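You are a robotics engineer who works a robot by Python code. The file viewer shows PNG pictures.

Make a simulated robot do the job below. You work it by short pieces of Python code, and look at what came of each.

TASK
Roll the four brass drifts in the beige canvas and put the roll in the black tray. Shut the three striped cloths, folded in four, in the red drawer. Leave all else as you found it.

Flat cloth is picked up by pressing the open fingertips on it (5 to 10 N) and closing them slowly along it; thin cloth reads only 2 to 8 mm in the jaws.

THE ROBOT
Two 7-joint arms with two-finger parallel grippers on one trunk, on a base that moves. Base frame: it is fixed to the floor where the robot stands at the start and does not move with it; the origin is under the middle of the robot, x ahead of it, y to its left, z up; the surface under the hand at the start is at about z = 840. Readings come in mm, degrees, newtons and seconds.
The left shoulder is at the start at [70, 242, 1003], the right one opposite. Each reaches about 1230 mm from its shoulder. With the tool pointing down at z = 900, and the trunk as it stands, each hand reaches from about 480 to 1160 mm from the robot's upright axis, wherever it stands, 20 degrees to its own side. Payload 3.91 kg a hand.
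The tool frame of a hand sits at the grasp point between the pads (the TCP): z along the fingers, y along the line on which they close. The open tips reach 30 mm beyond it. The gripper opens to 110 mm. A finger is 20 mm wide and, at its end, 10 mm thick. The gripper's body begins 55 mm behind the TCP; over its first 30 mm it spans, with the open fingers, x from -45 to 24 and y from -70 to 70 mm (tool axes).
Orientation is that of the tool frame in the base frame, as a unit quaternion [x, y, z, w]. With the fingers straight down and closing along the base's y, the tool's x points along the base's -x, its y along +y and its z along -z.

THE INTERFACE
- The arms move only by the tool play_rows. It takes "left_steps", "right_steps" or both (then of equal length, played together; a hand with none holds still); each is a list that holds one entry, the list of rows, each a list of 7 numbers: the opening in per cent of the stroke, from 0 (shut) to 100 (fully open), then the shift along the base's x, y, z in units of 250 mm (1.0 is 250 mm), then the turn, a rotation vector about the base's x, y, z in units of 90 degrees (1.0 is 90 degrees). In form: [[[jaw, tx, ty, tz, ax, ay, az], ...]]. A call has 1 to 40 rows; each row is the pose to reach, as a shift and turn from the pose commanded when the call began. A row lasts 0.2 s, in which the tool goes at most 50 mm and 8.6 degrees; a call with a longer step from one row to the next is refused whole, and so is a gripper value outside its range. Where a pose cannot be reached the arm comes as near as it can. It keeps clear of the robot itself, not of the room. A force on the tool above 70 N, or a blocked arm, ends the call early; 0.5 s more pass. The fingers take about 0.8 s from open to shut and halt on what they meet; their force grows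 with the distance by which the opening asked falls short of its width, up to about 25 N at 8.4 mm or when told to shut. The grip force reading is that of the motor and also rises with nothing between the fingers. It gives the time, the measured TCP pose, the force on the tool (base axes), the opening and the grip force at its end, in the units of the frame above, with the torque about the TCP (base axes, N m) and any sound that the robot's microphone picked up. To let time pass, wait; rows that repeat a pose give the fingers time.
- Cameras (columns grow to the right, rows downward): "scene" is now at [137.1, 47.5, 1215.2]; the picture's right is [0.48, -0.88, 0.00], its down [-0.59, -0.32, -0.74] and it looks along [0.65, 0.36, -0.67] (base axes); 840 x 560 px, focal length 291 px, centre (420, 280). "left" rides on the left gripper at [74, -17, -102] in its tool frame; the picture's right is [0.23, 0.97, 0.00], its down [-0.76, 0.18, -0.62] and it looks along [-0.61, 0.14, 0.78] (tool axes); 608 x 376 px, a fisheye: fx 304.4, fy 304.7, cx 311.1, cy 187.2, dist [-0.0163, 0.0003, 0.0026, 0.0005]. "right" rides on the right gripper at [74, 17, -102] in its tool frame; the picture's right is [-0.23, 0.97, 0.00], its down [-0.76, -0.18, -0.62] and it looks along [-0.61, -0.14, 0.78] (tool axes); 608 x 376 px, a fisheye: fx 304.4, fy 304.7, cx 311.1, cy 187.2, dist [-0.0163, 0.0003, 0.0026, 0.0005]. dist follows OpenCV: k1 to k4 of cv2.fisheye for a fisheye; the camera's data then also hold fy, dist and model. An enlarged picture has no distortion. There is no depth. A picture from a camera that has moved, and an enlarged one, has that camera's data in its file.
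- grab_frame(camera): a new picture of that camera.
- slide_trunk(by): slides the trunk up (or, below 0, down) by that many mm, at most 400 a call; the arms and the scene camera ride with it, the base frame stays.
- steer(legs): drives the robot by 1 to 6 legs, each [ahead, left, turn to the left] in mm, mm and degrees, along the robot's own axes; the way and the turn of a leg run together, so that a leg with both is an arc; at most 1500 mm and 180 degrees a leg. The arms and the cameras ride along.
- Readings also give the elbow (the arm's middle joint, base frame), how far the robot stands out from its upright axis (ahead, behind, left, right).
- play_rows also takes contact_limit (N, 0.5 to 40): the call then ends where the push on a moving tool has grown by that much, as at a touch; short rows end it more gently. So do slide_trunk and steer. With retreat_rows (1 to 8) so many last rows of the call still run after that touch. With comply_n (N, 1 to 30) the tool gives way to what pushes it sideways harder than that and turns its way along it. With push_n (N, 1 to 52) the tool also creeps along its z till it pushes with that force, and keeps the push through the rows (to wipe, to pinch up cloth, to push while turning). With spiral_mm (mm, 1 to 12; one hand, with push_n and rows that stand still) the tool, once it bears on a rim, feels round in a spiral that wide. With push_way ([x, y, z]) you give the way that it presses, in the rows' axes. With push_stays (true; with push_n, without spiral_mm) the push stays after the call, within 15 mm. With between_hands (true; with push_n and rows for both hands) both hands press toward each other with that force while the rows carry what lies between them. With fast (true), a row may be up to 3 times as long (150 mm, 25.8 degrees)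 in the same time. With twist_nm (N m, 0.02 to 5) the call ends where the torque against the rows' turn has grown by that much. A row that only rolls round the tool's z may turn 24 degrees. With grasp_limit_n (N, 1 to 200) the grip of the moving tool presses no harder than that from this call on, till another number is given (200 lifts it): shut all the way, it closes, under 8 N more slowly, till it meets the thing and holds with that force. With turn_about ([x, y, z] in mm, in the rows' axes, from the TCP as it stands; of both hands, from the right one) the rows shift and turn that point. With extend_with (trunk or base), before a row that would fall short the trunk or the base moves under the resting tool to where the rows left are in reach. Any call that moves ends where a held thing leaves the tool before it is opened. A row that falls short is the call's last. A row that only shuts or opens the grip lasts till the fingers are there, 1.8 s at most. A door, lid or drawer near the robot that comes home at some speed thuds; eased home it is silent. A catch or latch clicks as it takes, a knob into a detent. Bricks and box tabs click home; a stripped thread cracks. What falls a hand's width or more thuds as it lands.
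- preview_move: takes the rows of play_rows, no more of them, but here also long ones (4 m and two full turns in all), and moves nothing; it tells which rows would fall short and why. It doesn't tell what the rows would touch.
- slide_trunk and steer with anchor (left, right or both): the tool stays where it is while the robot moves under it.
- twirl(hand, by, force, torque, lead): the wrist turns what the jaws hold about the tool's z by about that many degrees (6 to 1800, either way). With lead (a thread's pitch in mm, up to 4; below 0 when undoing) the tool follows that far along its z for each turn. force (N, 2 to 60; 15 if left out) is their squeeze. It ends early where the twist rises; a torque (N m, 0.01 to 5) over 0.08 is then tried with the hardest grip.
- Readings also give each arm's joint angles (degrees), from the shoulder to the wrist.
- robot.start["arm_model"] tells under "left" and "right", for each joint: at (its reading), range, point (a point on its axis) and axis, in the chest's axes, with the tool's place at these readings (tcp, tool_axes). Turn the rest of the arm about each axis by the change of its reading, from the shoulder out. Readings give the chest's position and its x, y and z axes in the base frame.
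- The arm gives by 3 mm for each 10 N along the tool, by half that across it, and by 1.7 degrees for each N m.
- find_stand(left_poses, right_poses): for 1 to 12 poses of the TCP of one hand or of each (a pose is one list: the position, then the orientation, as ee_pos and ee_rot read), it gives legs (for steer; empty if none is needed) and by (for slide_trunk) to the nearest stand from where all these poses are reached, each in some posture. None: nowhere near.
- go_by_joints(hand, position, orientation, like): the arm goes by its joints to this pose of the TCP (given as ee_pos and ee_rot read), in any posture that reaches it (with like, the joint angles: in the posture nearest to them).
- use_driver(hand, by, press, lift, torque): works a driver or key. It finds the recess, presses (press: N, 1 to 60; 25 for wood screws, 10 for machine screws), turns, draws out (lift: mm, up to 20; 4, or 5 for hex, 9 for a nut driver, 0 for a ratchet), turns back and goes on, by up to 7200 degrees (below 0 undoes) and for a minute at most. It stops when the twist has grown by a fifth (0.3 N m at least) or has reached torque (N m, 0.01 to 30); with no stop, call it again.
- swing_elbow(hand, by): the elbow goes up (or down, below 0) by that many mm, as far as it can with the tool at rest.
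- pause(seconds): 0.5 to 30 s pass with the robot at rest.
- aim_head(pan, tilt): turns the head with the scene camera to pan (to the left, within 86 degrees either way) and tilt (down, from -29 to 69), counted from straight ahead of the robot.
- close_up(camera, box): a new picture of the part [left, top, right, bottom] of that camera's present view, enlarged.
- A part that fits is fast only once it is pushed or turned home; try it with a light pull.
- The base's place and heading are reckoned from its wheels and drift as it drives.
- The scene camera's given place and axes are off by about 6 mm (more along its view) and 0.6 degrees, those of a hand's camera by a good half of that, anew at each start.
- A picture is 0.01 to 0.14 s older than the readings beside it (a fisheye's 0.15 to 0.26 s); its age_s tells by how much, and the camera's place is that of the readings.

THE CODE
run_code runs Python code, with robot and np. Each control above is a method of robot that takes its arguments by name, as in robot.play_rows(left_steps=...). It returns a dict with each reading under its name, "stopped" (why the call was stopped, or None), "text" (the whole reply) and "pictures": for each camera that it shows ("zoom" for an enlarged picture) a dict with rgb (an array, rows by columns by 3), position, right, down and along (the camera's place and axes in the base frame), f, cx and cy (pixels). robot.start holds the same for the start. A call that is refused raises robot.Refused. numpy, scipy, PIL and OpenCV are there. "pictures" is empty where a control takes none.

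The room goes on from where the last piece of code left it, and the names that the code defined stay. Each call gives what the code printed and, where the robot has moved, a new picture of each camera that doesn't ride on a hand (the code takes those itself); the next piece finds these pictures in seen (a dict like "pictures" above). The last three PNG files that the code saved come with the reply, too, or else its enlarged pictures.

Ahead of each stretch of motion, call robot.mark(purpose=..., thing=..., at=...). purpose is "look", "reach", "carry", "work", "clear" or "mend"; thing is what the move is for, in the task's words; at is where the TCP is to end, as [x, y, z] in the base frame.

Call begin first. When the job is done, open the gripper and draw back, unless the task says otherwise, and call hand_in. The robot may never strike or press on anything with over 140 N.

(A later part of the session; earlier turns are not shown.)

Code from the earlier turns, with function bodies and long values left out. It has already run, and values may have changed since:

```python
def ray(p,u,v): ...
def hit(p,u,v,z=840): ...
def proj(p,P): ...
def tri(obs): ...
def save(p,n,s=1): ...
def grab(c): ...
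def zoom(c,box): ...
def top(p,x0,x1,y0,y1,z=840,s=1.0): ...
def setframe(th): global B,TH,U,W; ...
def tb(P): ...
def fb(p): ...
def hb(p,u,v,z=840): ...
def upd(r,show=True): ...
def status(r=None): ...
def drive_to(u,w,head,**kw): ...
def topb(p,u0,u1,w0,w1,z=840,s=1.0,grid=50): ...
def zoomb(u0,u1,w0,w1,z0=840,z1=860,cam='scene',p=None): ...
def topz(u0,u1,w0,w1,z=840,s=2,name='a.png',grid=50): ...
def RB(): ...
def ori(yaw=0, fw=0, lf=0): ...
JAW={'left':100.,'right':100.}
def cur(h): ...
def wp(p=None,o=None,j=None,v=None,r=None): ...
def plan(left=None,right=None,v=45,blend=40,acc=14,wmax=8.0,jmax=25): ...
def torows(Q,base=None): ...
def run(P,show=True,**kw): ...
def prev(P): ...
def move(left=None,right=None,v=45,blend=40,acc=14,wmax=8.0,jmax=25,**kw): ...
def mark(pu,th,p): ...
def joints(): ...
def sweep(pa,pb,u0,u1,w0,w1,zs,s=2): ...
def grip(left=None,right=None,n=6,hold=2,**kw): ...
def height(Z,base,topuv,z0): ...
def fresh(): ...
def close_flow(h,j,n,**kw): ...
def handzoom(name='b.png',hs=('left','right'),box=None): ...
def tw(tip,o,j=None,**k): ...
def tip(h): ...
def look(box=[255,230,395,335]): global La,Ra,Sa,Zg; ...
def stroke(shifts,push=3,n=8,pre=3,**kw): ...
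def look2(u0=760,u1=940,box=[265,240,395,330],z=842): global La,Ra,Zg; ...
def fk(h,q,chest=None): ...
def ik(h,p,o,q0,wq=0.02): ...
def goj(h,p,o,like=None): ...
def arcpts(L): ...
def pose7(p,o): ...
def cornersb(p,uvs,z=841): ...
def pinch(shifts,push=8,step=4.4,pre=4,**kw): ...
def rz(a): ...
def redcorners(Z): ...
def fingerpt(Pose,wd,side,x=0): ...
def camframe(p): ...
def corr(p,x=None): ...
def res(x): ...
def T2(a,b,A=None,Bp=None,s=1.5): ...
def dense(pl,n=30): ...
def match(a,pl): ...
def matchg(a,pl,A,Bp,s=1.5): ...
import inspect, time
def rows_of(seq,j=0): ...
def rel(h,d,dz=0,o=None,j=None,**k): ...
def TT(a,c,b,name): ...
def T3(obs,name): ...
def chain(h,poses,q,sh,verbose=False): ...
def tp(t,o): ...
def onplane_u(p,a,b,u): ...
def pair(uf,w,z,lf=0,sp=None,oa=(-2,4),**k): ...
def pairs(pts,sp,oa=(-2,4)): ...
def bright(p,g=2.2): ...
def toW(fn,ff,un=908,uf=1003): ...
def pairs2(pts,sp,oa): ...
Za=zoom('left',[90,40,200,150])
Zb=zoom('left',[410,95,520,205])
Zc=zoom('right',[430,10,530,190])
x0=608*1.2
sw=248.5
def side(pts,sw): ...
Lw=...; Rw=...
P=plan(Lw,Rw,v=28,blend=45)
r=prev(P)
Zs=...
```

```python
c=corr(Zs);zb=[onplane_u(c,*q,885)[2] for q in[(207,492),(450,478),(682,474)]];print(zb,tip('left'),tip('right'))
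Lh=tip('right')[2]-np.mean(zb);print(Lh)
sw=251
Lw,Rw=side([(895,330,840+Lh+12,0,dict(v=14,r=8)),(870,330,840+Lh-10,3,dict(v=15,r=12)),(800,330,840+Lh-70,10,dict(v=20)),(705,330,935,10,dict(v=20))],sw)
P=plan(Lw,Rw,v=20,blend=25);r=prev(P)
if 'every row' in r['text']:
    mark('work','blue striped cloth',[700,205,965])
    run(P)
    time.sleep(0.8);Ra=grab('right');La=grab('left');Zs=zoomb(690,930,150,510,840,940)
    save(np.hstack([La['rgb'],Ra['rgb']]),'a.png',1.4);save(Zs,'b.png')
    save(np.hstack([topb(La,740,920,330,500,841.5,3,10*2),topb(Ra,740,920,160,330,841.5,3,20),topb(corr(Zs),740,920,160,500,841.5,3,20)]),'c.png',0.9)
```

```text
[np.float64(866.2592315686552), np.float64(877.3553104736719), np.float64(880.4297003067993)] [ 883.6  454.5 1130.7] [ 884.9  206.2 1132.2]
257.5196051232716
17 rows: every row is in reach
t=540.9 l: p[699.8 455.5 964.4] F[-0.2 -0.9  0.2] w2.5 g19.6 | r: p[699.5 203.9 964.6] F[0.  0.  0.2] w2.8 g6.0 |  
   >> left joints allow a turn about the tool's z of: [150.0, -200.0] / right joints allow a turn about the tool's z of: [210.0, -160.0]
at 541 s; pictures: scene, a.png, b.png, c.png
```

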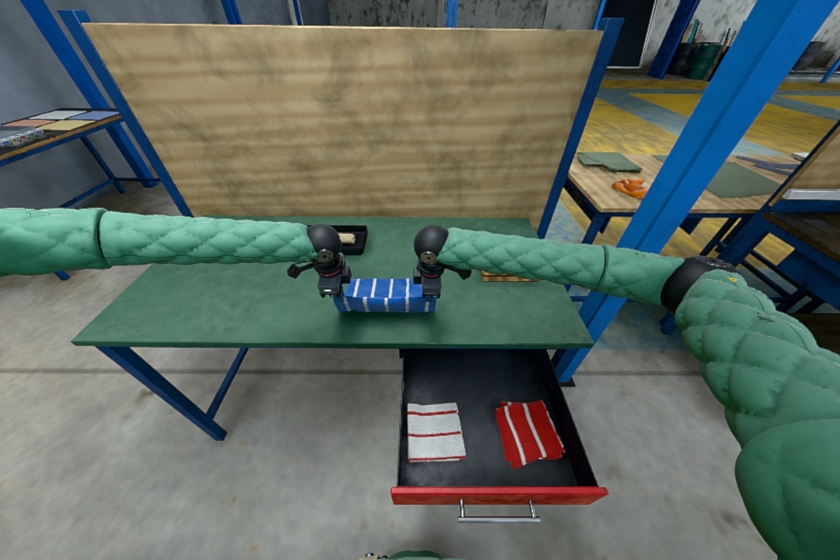

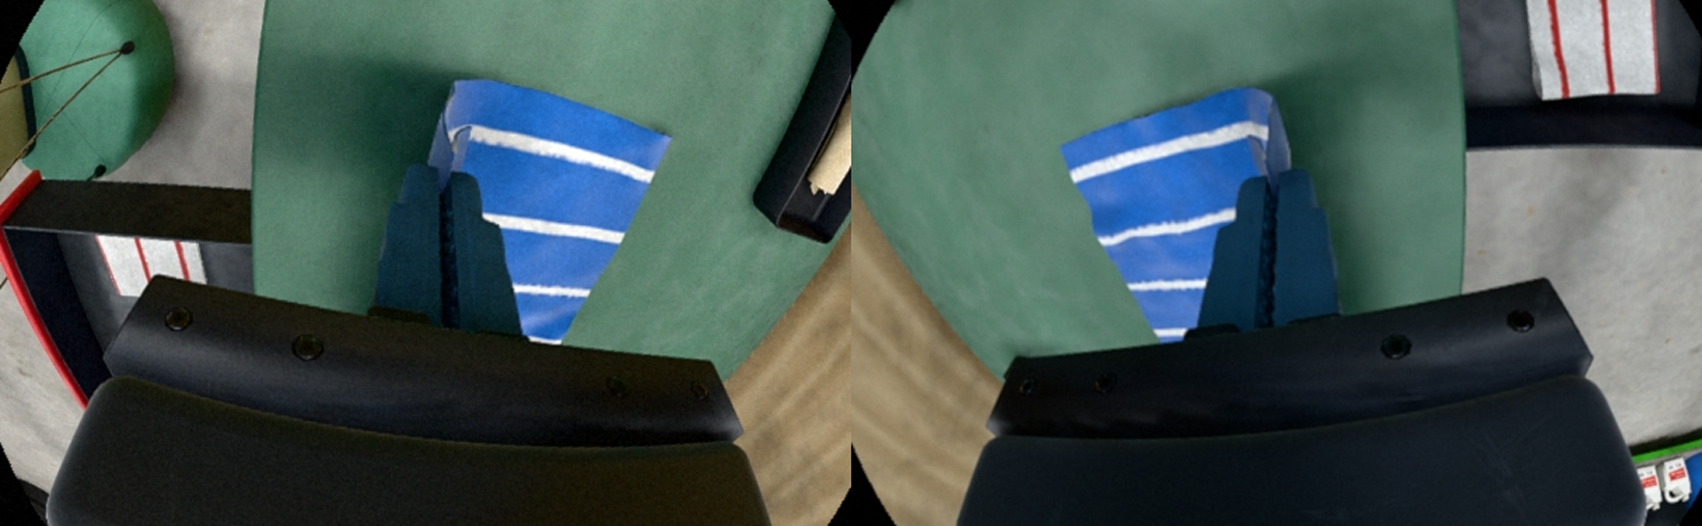

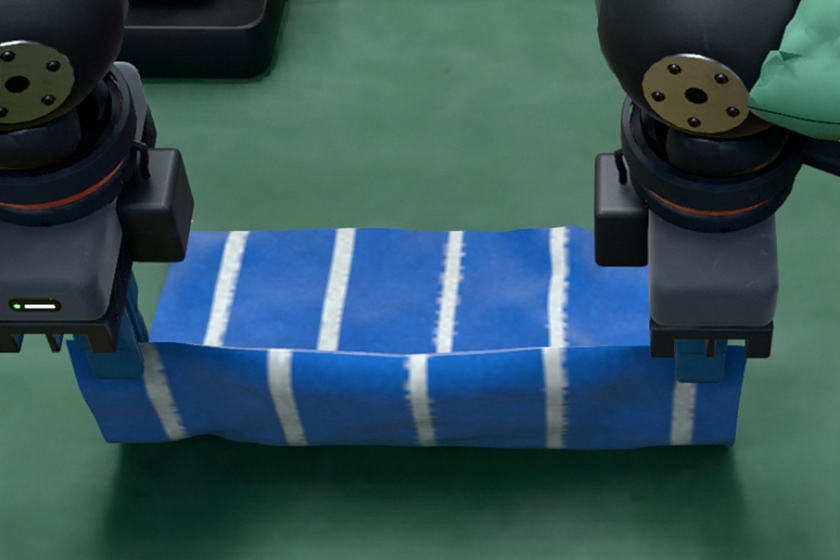

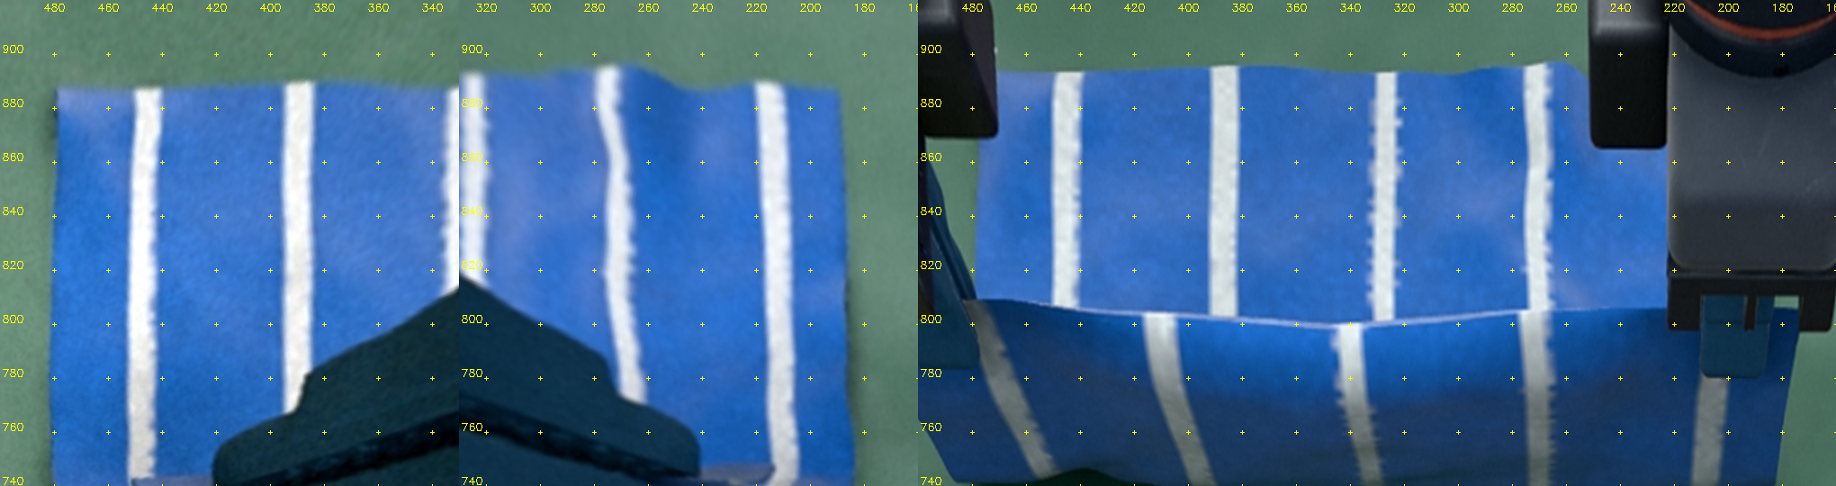

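```python
Lw,Rw=side([(735,331,938,8,{}),(785,332,918,8,{}),(822,332.5,886,10,{}),(837,332.5,863,10,dict(v=12,r=8)),(835,332.5,847,10,dict(v=8))],sw)
P=plan(Lw,Rw,v=18,blend=22);r=prev(P)
if 'every row' in r['text']:
    mark('work','blue striped cloth',[830,207,877])
    run(P)
    time.sleep(0.6);Ra=grab('right');La=grab('left');Zs=zoomb(710,920,150,510,840,880)
    save(np.hstack([La['rgb'],Ra['rgb']]),'a.png',1.4);save(Zs,'b.png')
```

```text
13 rows: every row is in reach
t=544.1 l: p[829.8 457.9 876.4] F[-0.2 -1.  -0.6] w2.5 g19.3 | r: p[829.6 206.5 875.7] F[-0.1 -0.3  0.7] w2.8 g6.5 |  
   >> left joints allow a turn about the tool's z of: [140.0, -210.0] / right joints allow a turn about the tool's z of: [250.0, -150.0]
at 544 s; pictures: scene, a.png, b.png
```

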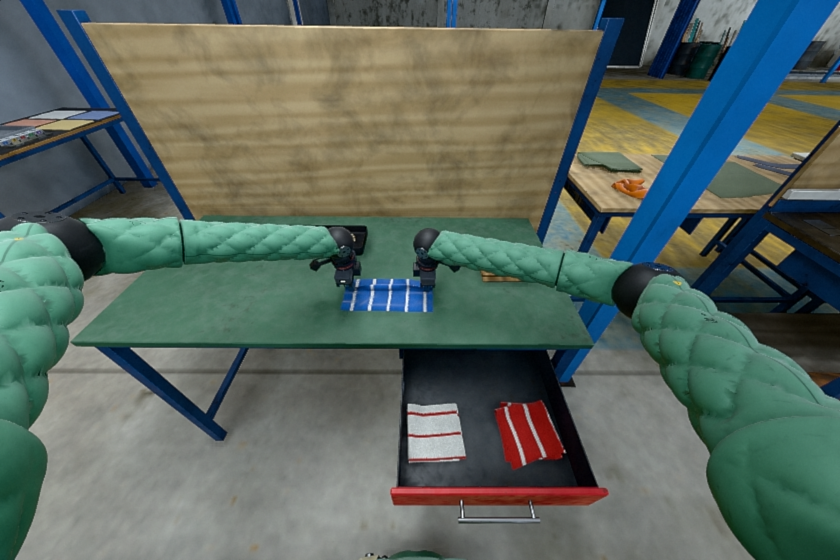

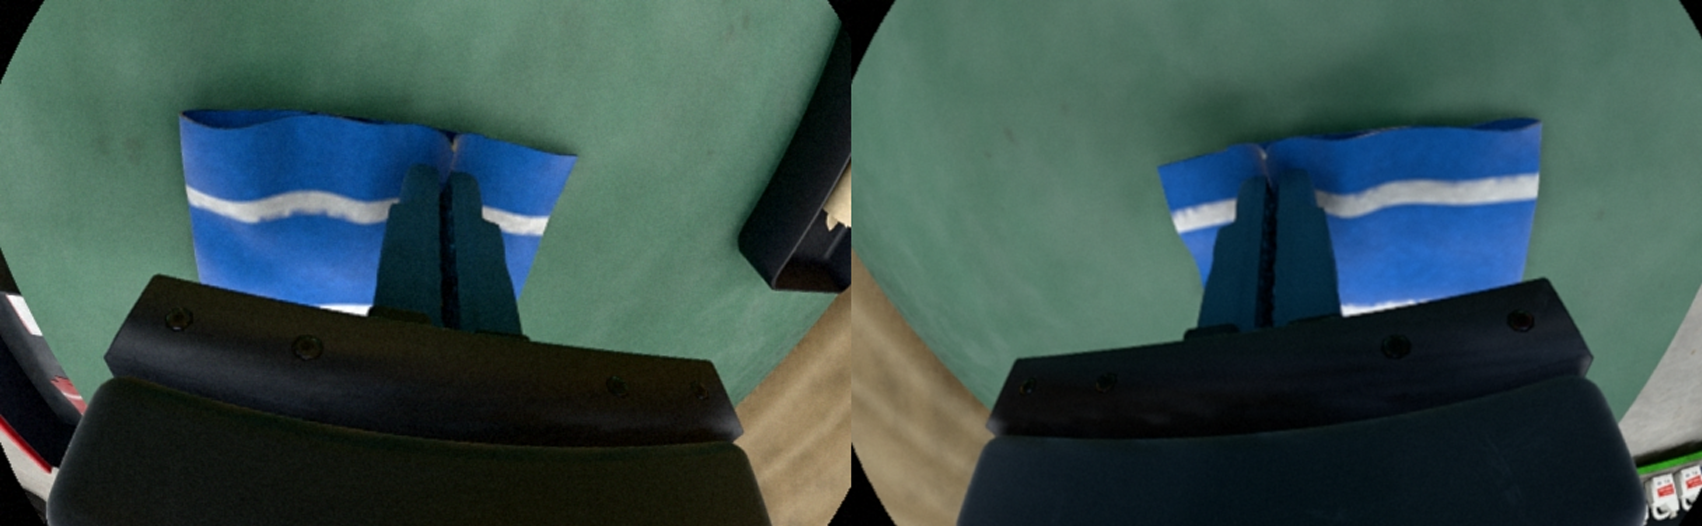

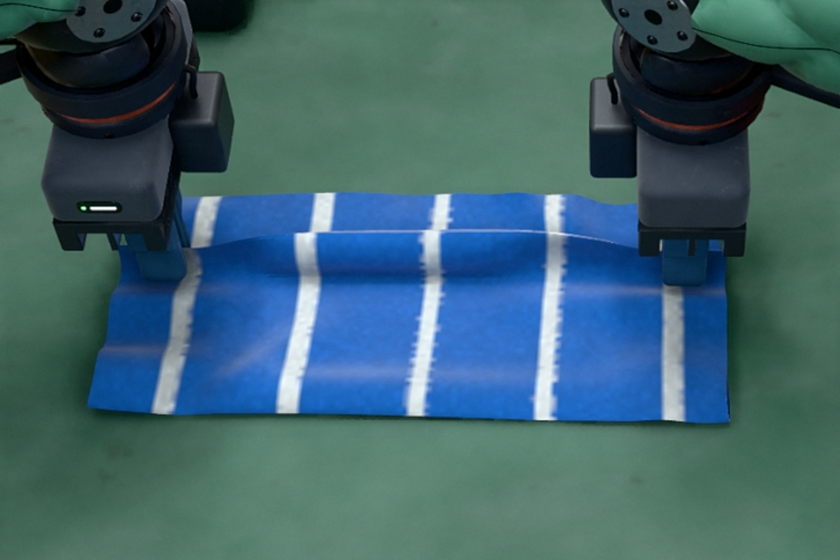

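```python
mark('clear','blue striped cloth',[851,207,874])
Lw,Rw=side([(836,332.5,845,2,dict(r=0)),(852,332.5,844,-1,dict(r=0))],sw)
Lw[0]['j']=0;Rw[0]['j']=0;Lw[1]['j']=36;Rw[1]['j']=36
move(Lw,Rw,v=8,jmax=8)
mark('reach','blue striped cloth',[770,333,915])
Lw=[tw([852,458,885],ori(-90,-1),36,v=22),tw([890,400,905],ori(-140,-6),36),tw([880,333,888],ori(-180,-12),36)]
Rw=[tw([852,207,885],ori(90,-1),36),tw([780,255,905],ori(40,6),38),tw([774,333,888],ori(0,12),38)]
P=plan(Lw,Rw,v=35,blend=30);r=prev(P)
if 'every row' in r['text']:
    run(P)
    time.sleep(0.5);Ra=grab('right');La=grab('left')
    save(np.hstack([La['rgb'],Ra['rgb']]),'a.png',1.4)
    save(np.vstack([topb(La,815,915,165,505,843,3,25),topb(Ra,715,815,165,505,843,3,25)]),'b.png')
    Zs=zoomb(710,920,150,510,840,880);save(Zs,'c.png')
```

```text
t=546.3 l: p[853.  458.  873.9] F[-0.5 -0.4  0.1] w34.4 g0.1 | r: p[853.1 206.9 874.9] F[-0.4 -0.   0.3] w34.9 g0.0 |  
   >> left joints allow a turn about the tool's z of: [120.0, -210.0] / right joints allow a turn about the tool's z of: [250.0, -130.0]
16 rows: every row is in reach
t=550.0 l: p[886.  332.7 918. ] F[-0.3 -0.3  0. ] w34.4 g0.0 | r: p[767.1 332.7 916.9] F[-0.1  0.   0.3] w37.8 g0.0 |  
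   >> left joints allow a turn about the tool's z of: [30.0, -310.0] / right joints allow a turn about the tool's z of: [140.0, -250.0]
at 550 s; pictures: scene, a.png, b.png, c.png
```

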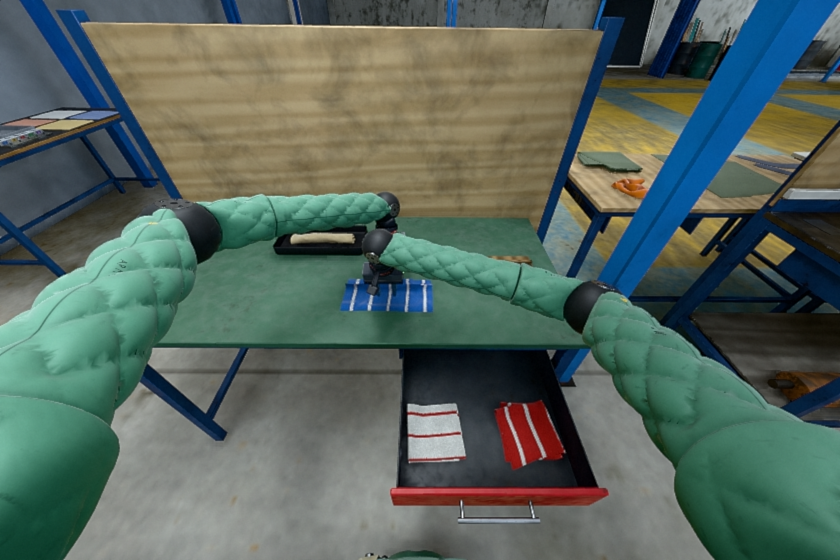

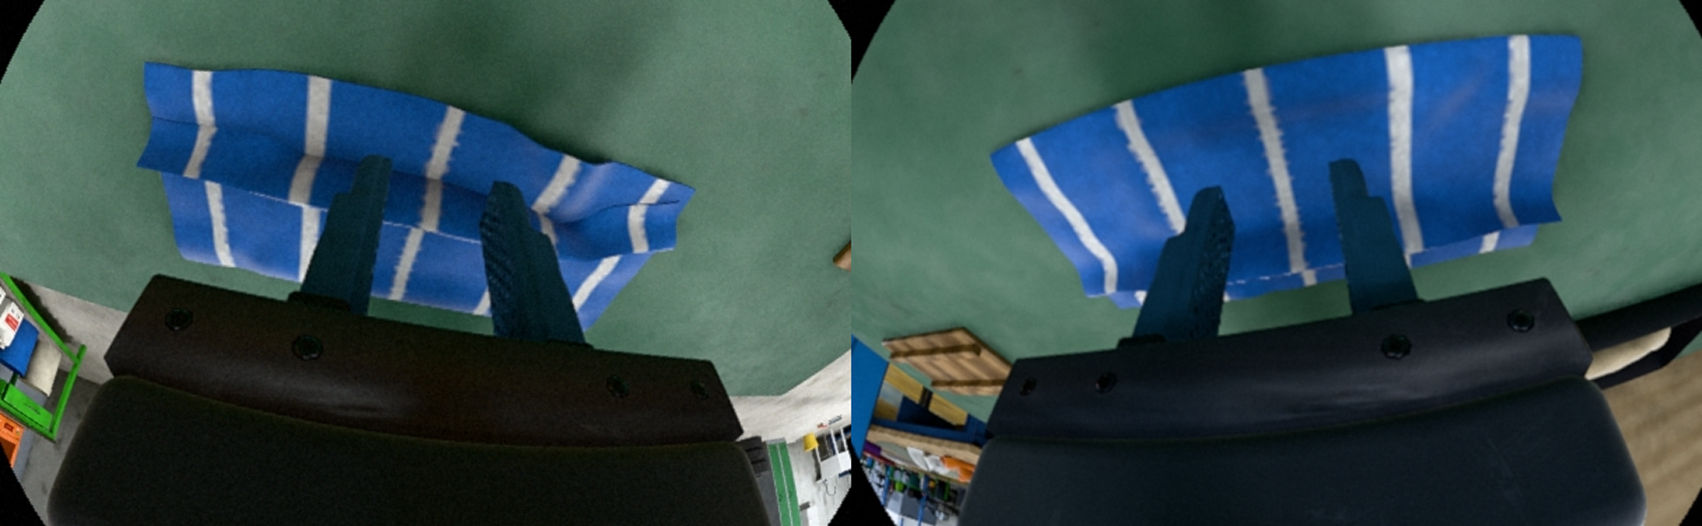

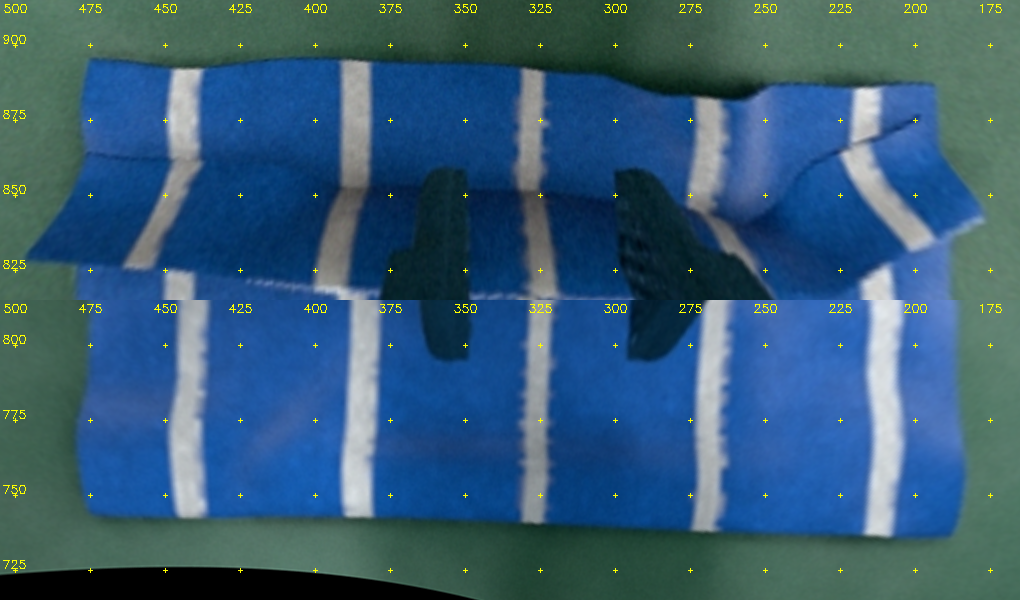

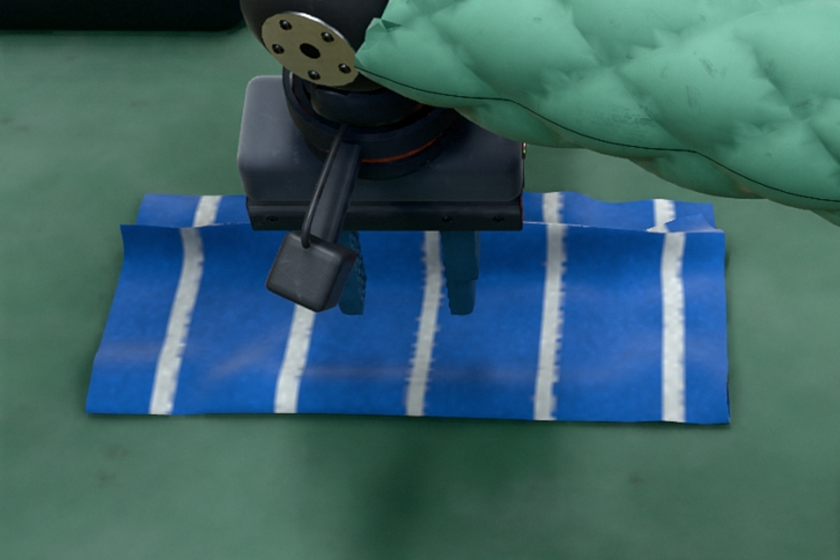

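```python
mark('mend','blue striped cloth',[766,334,874])
P=plan(left=[tw([878.5,333,845.5],ori(-180,-12),34)],right=[tw([792,334,848],ori(0,10),38)],v=14);r=prev(P)
if 'every row' in r['text']:
    run(P)
    stroke({'left':[0,0,0],'right':[-22,0,0]},push=3,n=6,pre=4)
    time.sleep(0.5);Ra=grab('right');La=grab('left')
    save(np.hstack([La['rgb'],Ra['rgb']]),'a.png',1.4)
    Zs=zoomb(710,920,150,510,840,880);save(Zs,'c.png');print(tip('left'),tip('right'))
```

```text
5 rows: every row is in reach
t=551.3 l: p[884.8 332.9 874.3] F[-0.6 -0.3  0.1] w34.4 g0.1 | r: p[787.  333.9 877.4] F[-0.4 -0.3  0.2] w37.8 g0.0 |  
   >> left joints allow a turn about the tool's z of: [30.0, -310.0] / right joints allow a turn about the tool's z of: [140.0, -250.0]
t=553.8 l: p[883.9 332.9 871.9] F[-0.7  0.6  4.6] w34.4 g0.1 | r: p[767.2 333.7 873.5] F[2.  0.4 5.3] w37.8 g0.1 |  
   >> left joints allow a turn about the tool's z of: [30.0, -310.0] / right joints allow a turn about the tool's z of: [140.0, -250.0]
[877.7 332.9 842.5] [772.6 333.7 844. ]
at 554 s; pictures: scene, a.png, c.png
```

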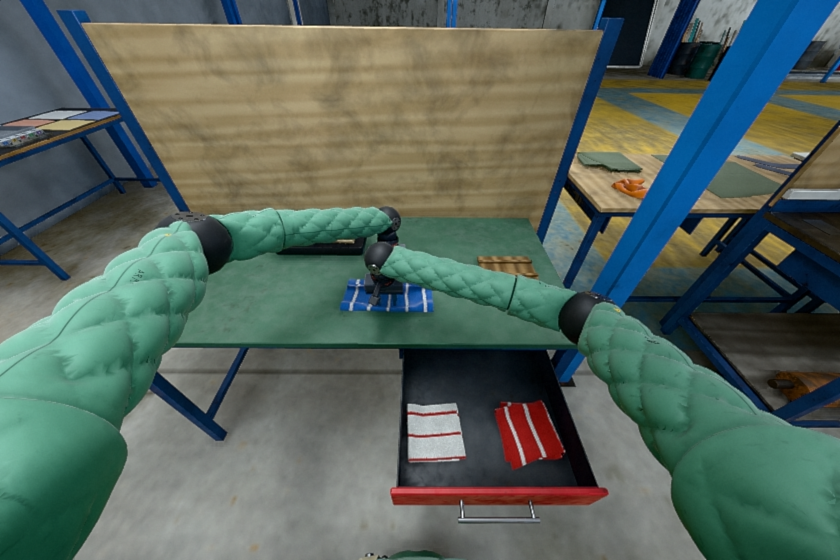

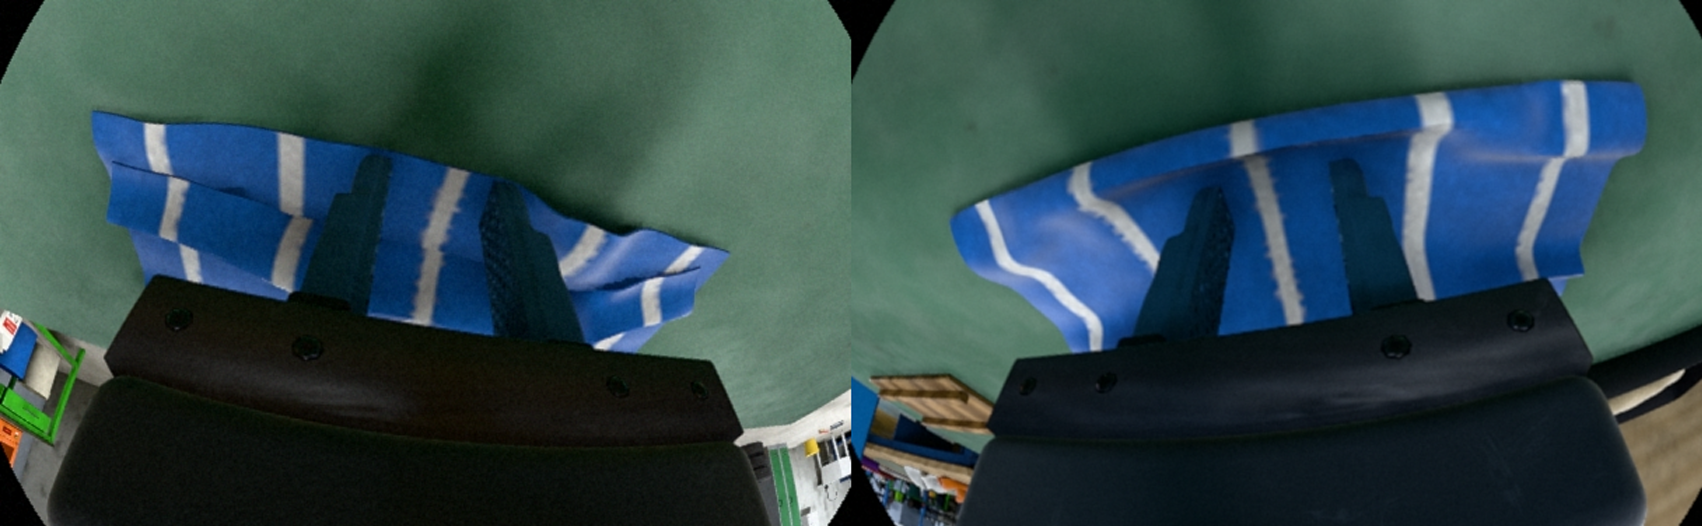

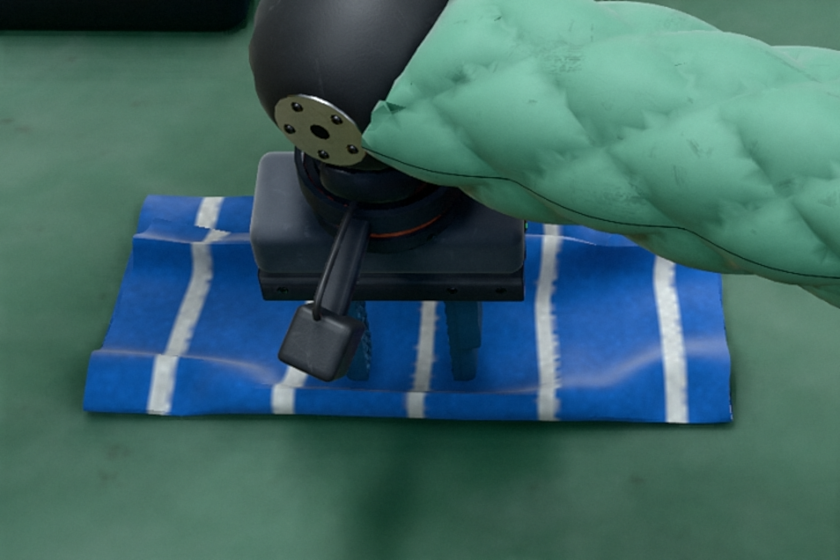

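```python
seq=[0,-3,-7,-8,-5,1,8,15,20,22,22]
mark('mend','blue striped cloth',[789,334,874])
upd(robot.play_rows(left_steps=[[[JAW['left'],0,0,0,0,0,0] for s in seq]],right_steps=rows_of([[s,0,0] for s in seq],JAW['right']),push_n=3))
time.sleep(0.5);Ra=grab('right');La=grab('left')
save(np.hstack([La['rgb'],Ra['rgb']]),'a.png',1.4)
save(np.vstack([topb(La,815,915,165,505,843,3,25),topb(Ra,715,815,165,505,843,3,25)]),'b.png')
Zs=zoomb(710,920,150,510,840,880);save(Zs,'c.png');print(tip('left'),tip('right'))
```

```text
t=556.4 l: p[883.8 333.  872. ] F[-0.3 -0.1  2.3] w34.4 g0.0 | r: p[787.2 334.  873.8] F[-0.8  0.2  1.8] w37.8 g0.1 |  
   >> left joints allow a turn about the tool's z of: [30.0, -310.0] / right joints allow a turn about the tool's z of: [140.0, -250.0]
[877.6 332.9 842.6] [792.6 334.  844.3]
at 556 s; pictures: scene, a.png, b.png, c.png
```

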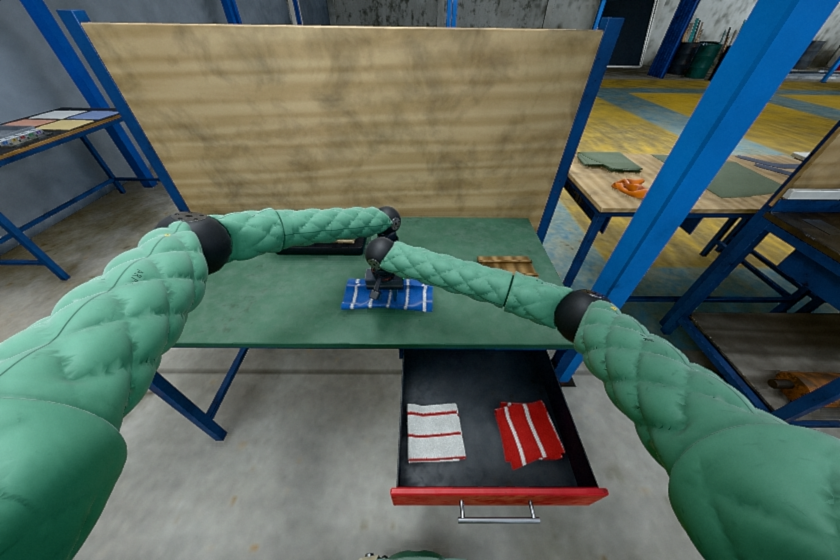

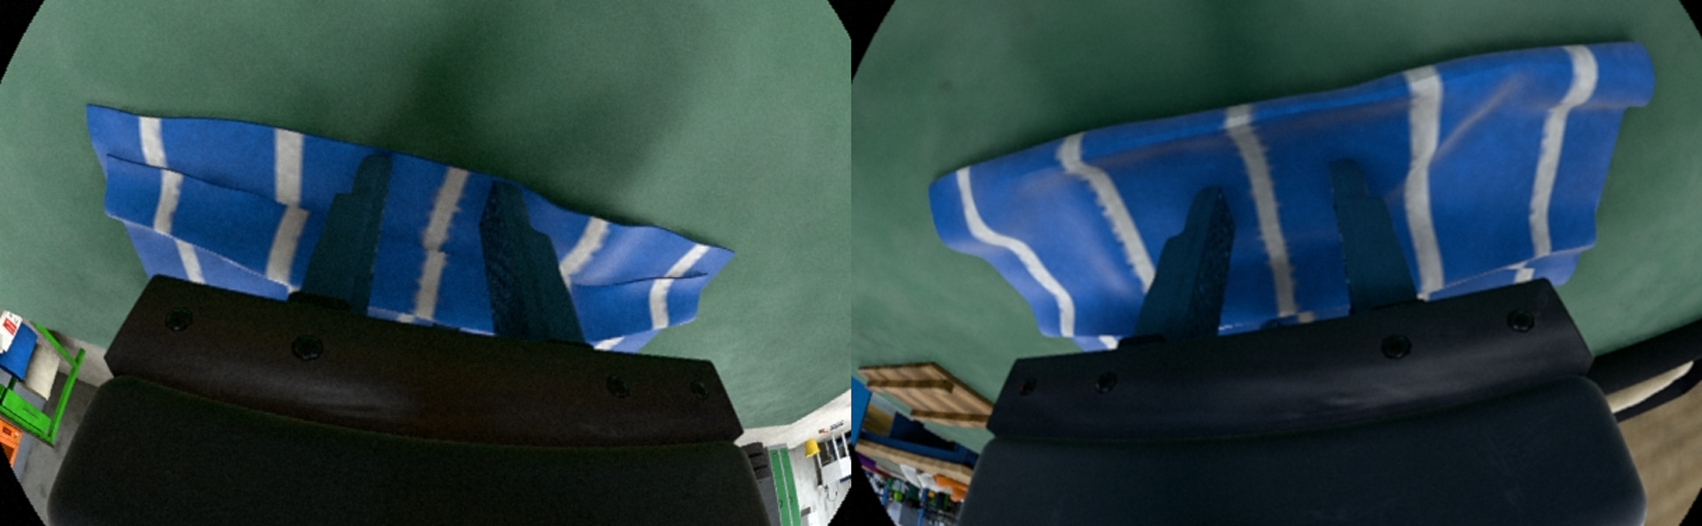

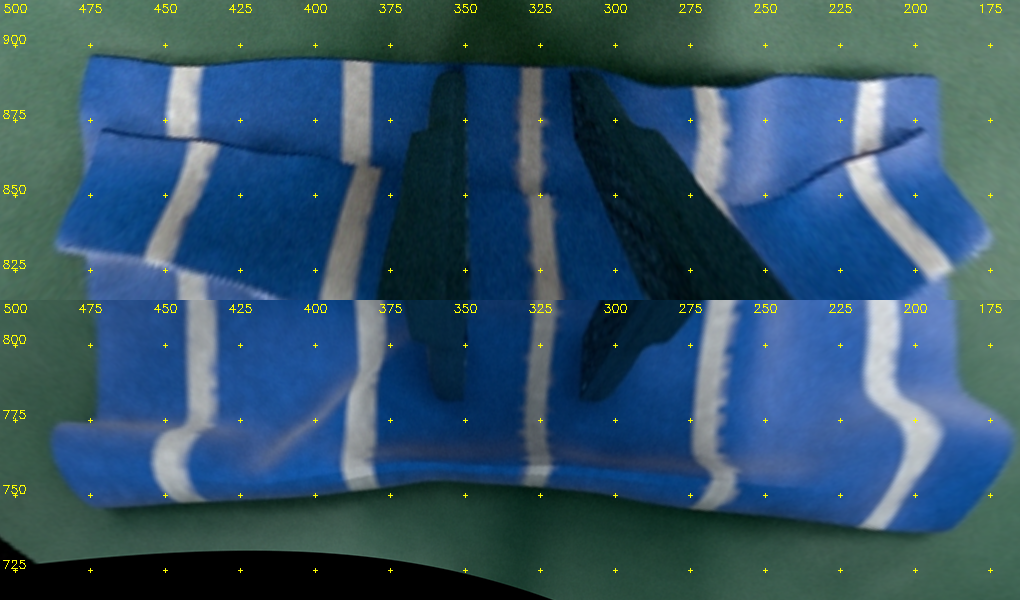

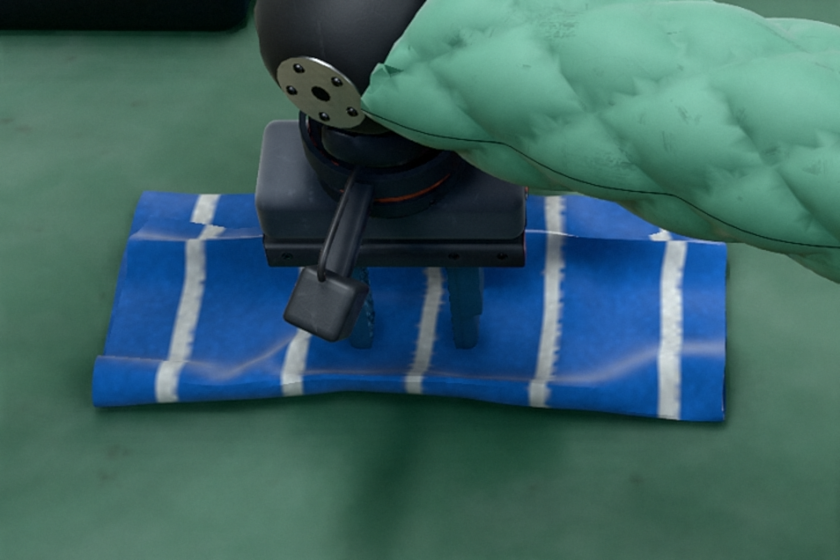

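```python
mark('mend','blue striped cloth',[764,334,874])
stroke({'left':[0,0,0],'right':[-21,0,0]},push=3,n=5,pre=1)
tr=tip('right')
P=plan(left=[tw([876,333,866],ori(-180,-9),34,r=10),tw([842,333,868],ori(-180,-1),34,r=10),tw([839,333,851],ori(-180,0),34)],right=[wp(),tw([tr[0],334,tr[2]+2.2],ori(0,17)),wp()],v=16);r=prev(P)
if 'every row' in r['text']:
    mark('mend','blue striped cloth',[839,333,876])
    run(P)
    time.sleep(0.5);Ra=grab('right');La=grab('left')
    save(np.hstack([La['rgb'],Ra['rgb']]),'a.png',1.4)
    save(topb(La,800,915,165,505,843,3,25),'b.png');print(tip('left'),tip('right'))
```

```text
t=557.9 l: p[884.1 333.  871.9] F[-2.2 -0.9  4.5] w34.4 g0.1 | r: p[767.5 333.8 873.5] F[ 2.3 -0.9  5.9] w37.8 g0.1 |  
   >> left joints allow a turn about the tool's z of: [30.0, -310.0] / right joints allow a turn about the tool's z of: [140.0, -250.0]
6 rows: every row is in reach
t=559.6 l: p[838.3 333.  880.1] F[ 0.1 -0.4  0.1] w34.4 g0.0 | r: p[762.9 334.7 873.9] F[-0.1 -0.8  3.1] w37.8 g0.1 |  
   >> left joints allow a turn about the tool's z of: [40.0, -140.0] / right joints allow a turn about the tool's z of: [140.0, -160.0]
[838.4 333.1 850.1] [771.6 334.6 845.2]
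at 560 s; pictures: scene, a.png, b.png
```

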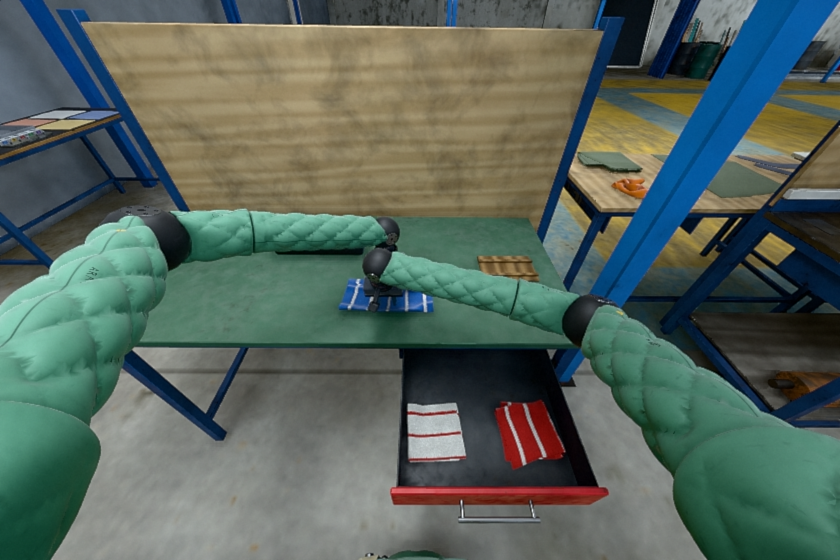

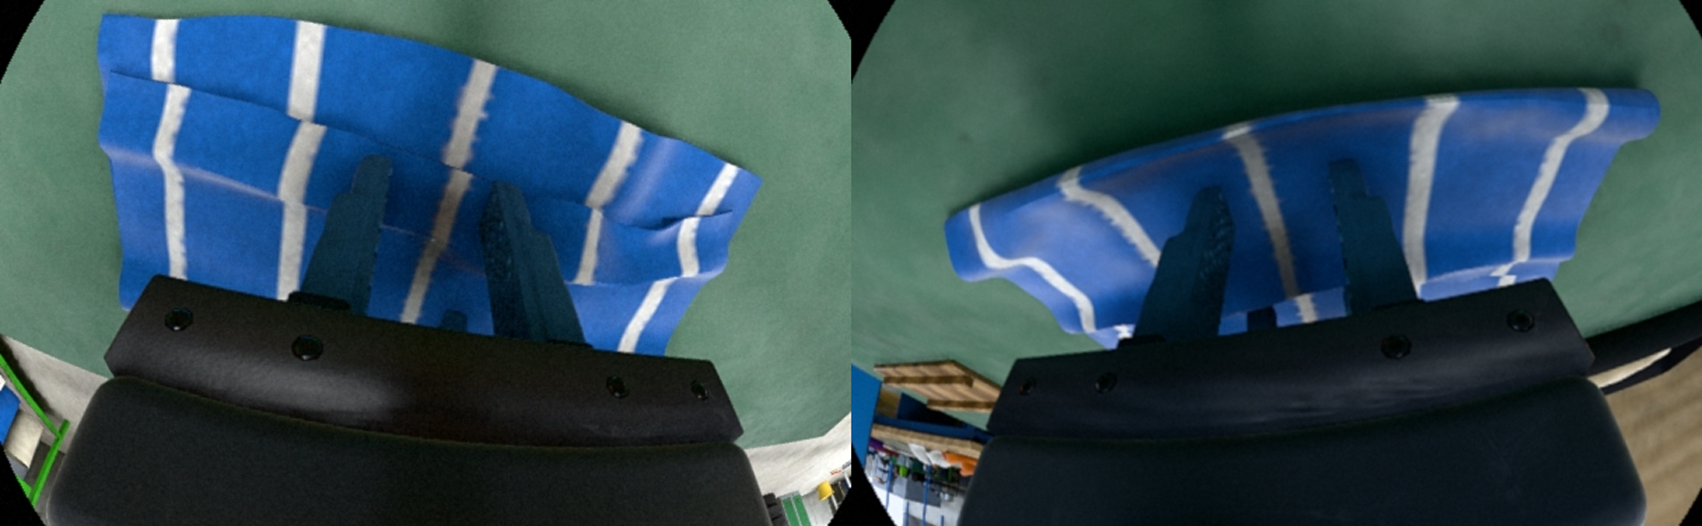

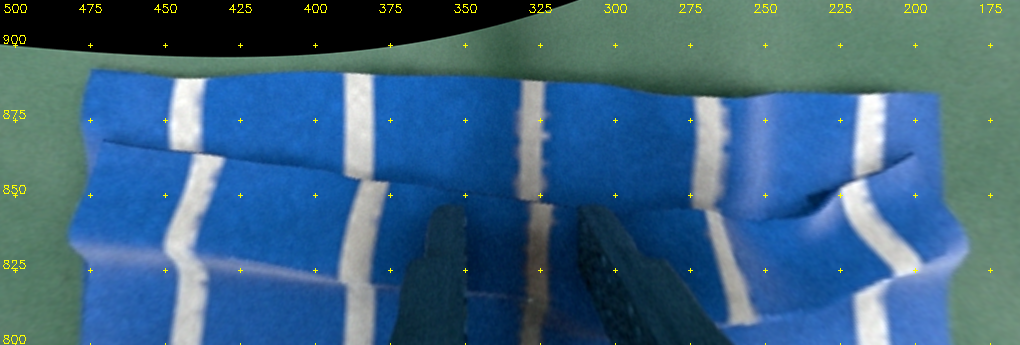

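```python
mark('mend','blue striped cloth',[868,333,873])
stroke({'left':[30,0,0],'right':[0,0,0]},push=3,n=8,pre=5)
time.sleep(0.5);Ra=grab('right');La=grab('left')
save(np.hstack([La['rgb'],Ra['rgb']]),'a.png',1.4)
save(np.vstack([topb(La,815,925,165,505,843,3,25),topb(Ra,715,815,165,505,843,3,25)]),'b.png')
Zs=zoomb(710,920,150,510,840,880);save(Zs,'c.png');print(tip('left'),tip('right'))
```

```text
t=562.5 l: p[868.  333.1 871.5] F[-3.5 -0.9  4.6] w34.4 g0.0 | r: p[763.1 334.5 874. ] F[ 1.  -0.1  2.2] w37.8 g0.0 |  
   >> left joints allow a turn about the tool's z of: [40.0, -300.0] / right joints allow a turn about the tool's z of: [140.0, -260.0]
[867.9 333.2 841.5] [771.8 334.4 845.3]
at 562 s; pictures: scene, a.png, b.png, c.png
```

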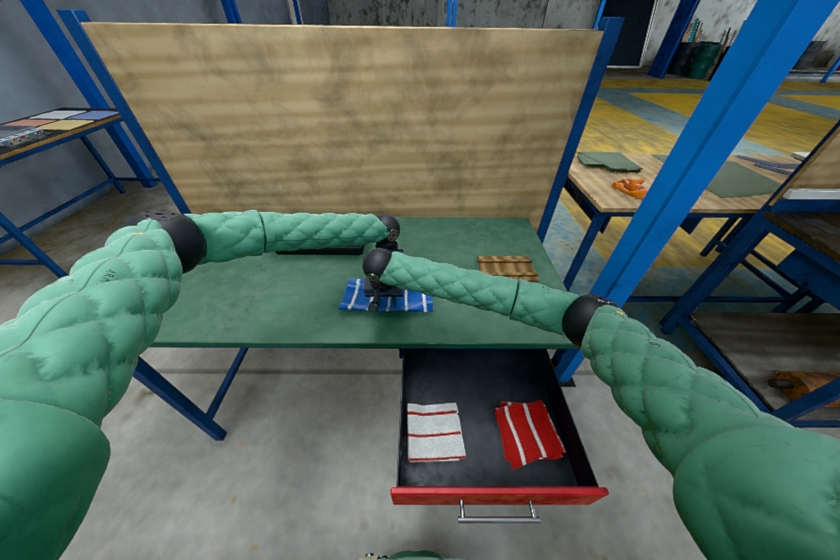

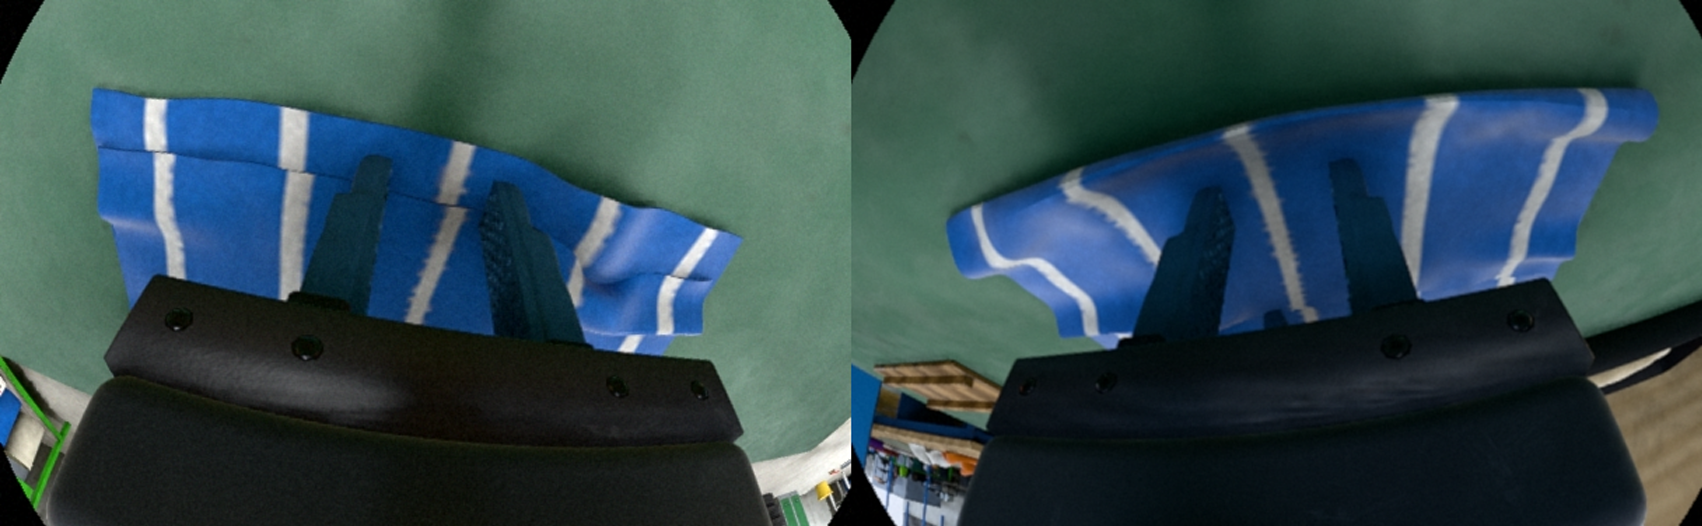

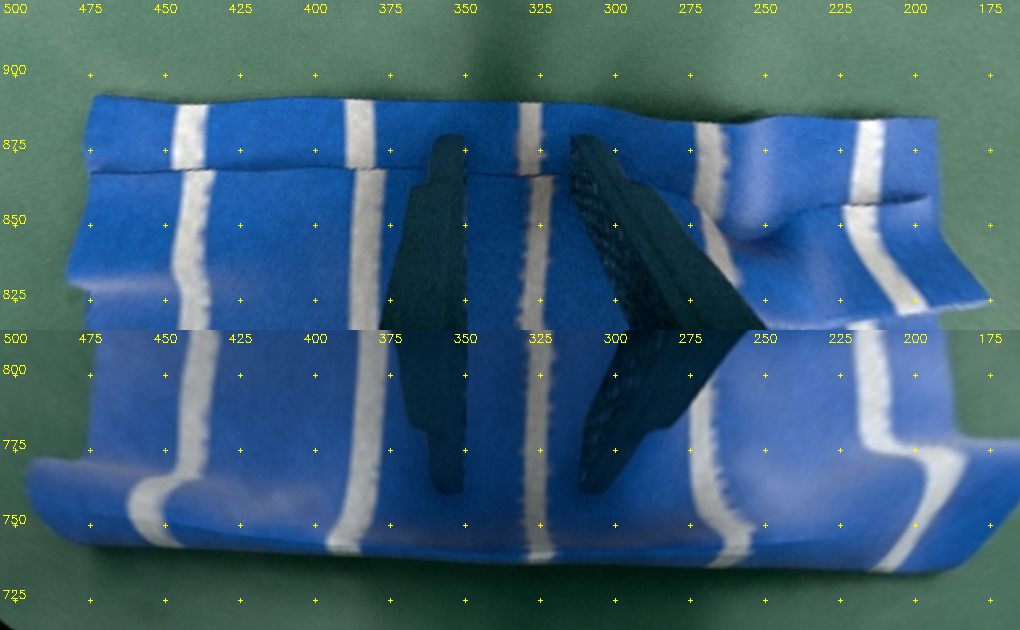

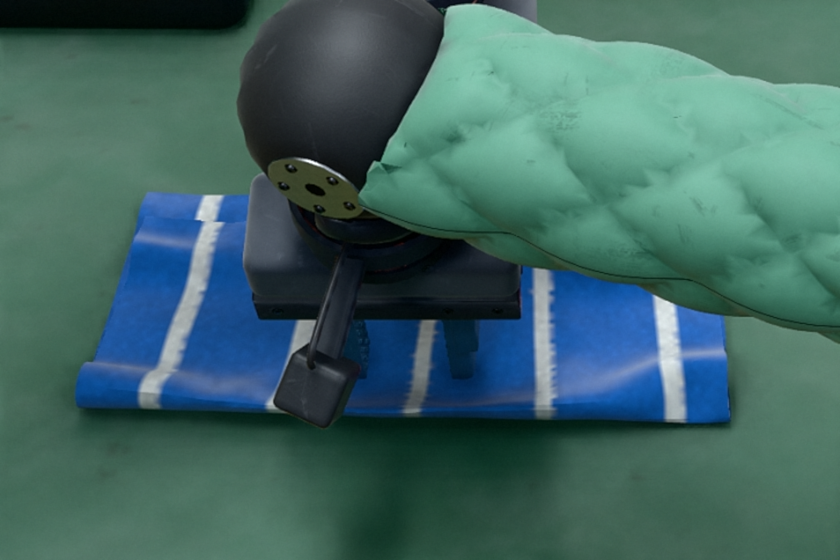

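```python
mark('work','blue striped cloth',[765,334,873])
move(left=[tw([869,333,845.2],ori(-180,-10),34)],right=[tw([772,334.3,845.6],ori(0,13),38)],v=8)
pinch({'left':[0,0,0],'right':[0,0,0]},push=8,pre=3)
fresh();handzoom('a.png');Ra=grab('right');La=grab('left')
save(np.hstack([La['rgb'],Ra['rgb']]),'b.png',1.4);print(tip('left'),tip('right'))
```

```text
t=563.7 l: p[875.3 332.9 873.7] F[-0.7  0.1  0. ] w34.4 g0.2 | r: p[765.6 333.9 873.8] F[0.  0.4 2.7] w37.8 g0.5 |  
   >> left joints allow a turn about the tool's z of: [30.0, -310.0] / right joints allow a turn about the tool's z of: [140.0, -250.0]
t=571.0 l: p[874.6 332.5 871.8] F[-3.4 -0.7  9.1] w8.1 g3.2 | r: p[766.2 333.8 873.6] F[0.7 0.2 8.2] w7.4 g2.8 |  
   >> left joints allow a turn about the tool's z of: [30.0, -310.0] / right joints allow a turn about the tool's z of: [140.0, -250.0]
[869.3 332.5 842.3] [773.  333.8 844.4]
at 571 s; pictures: scene, a.png, b.png
```

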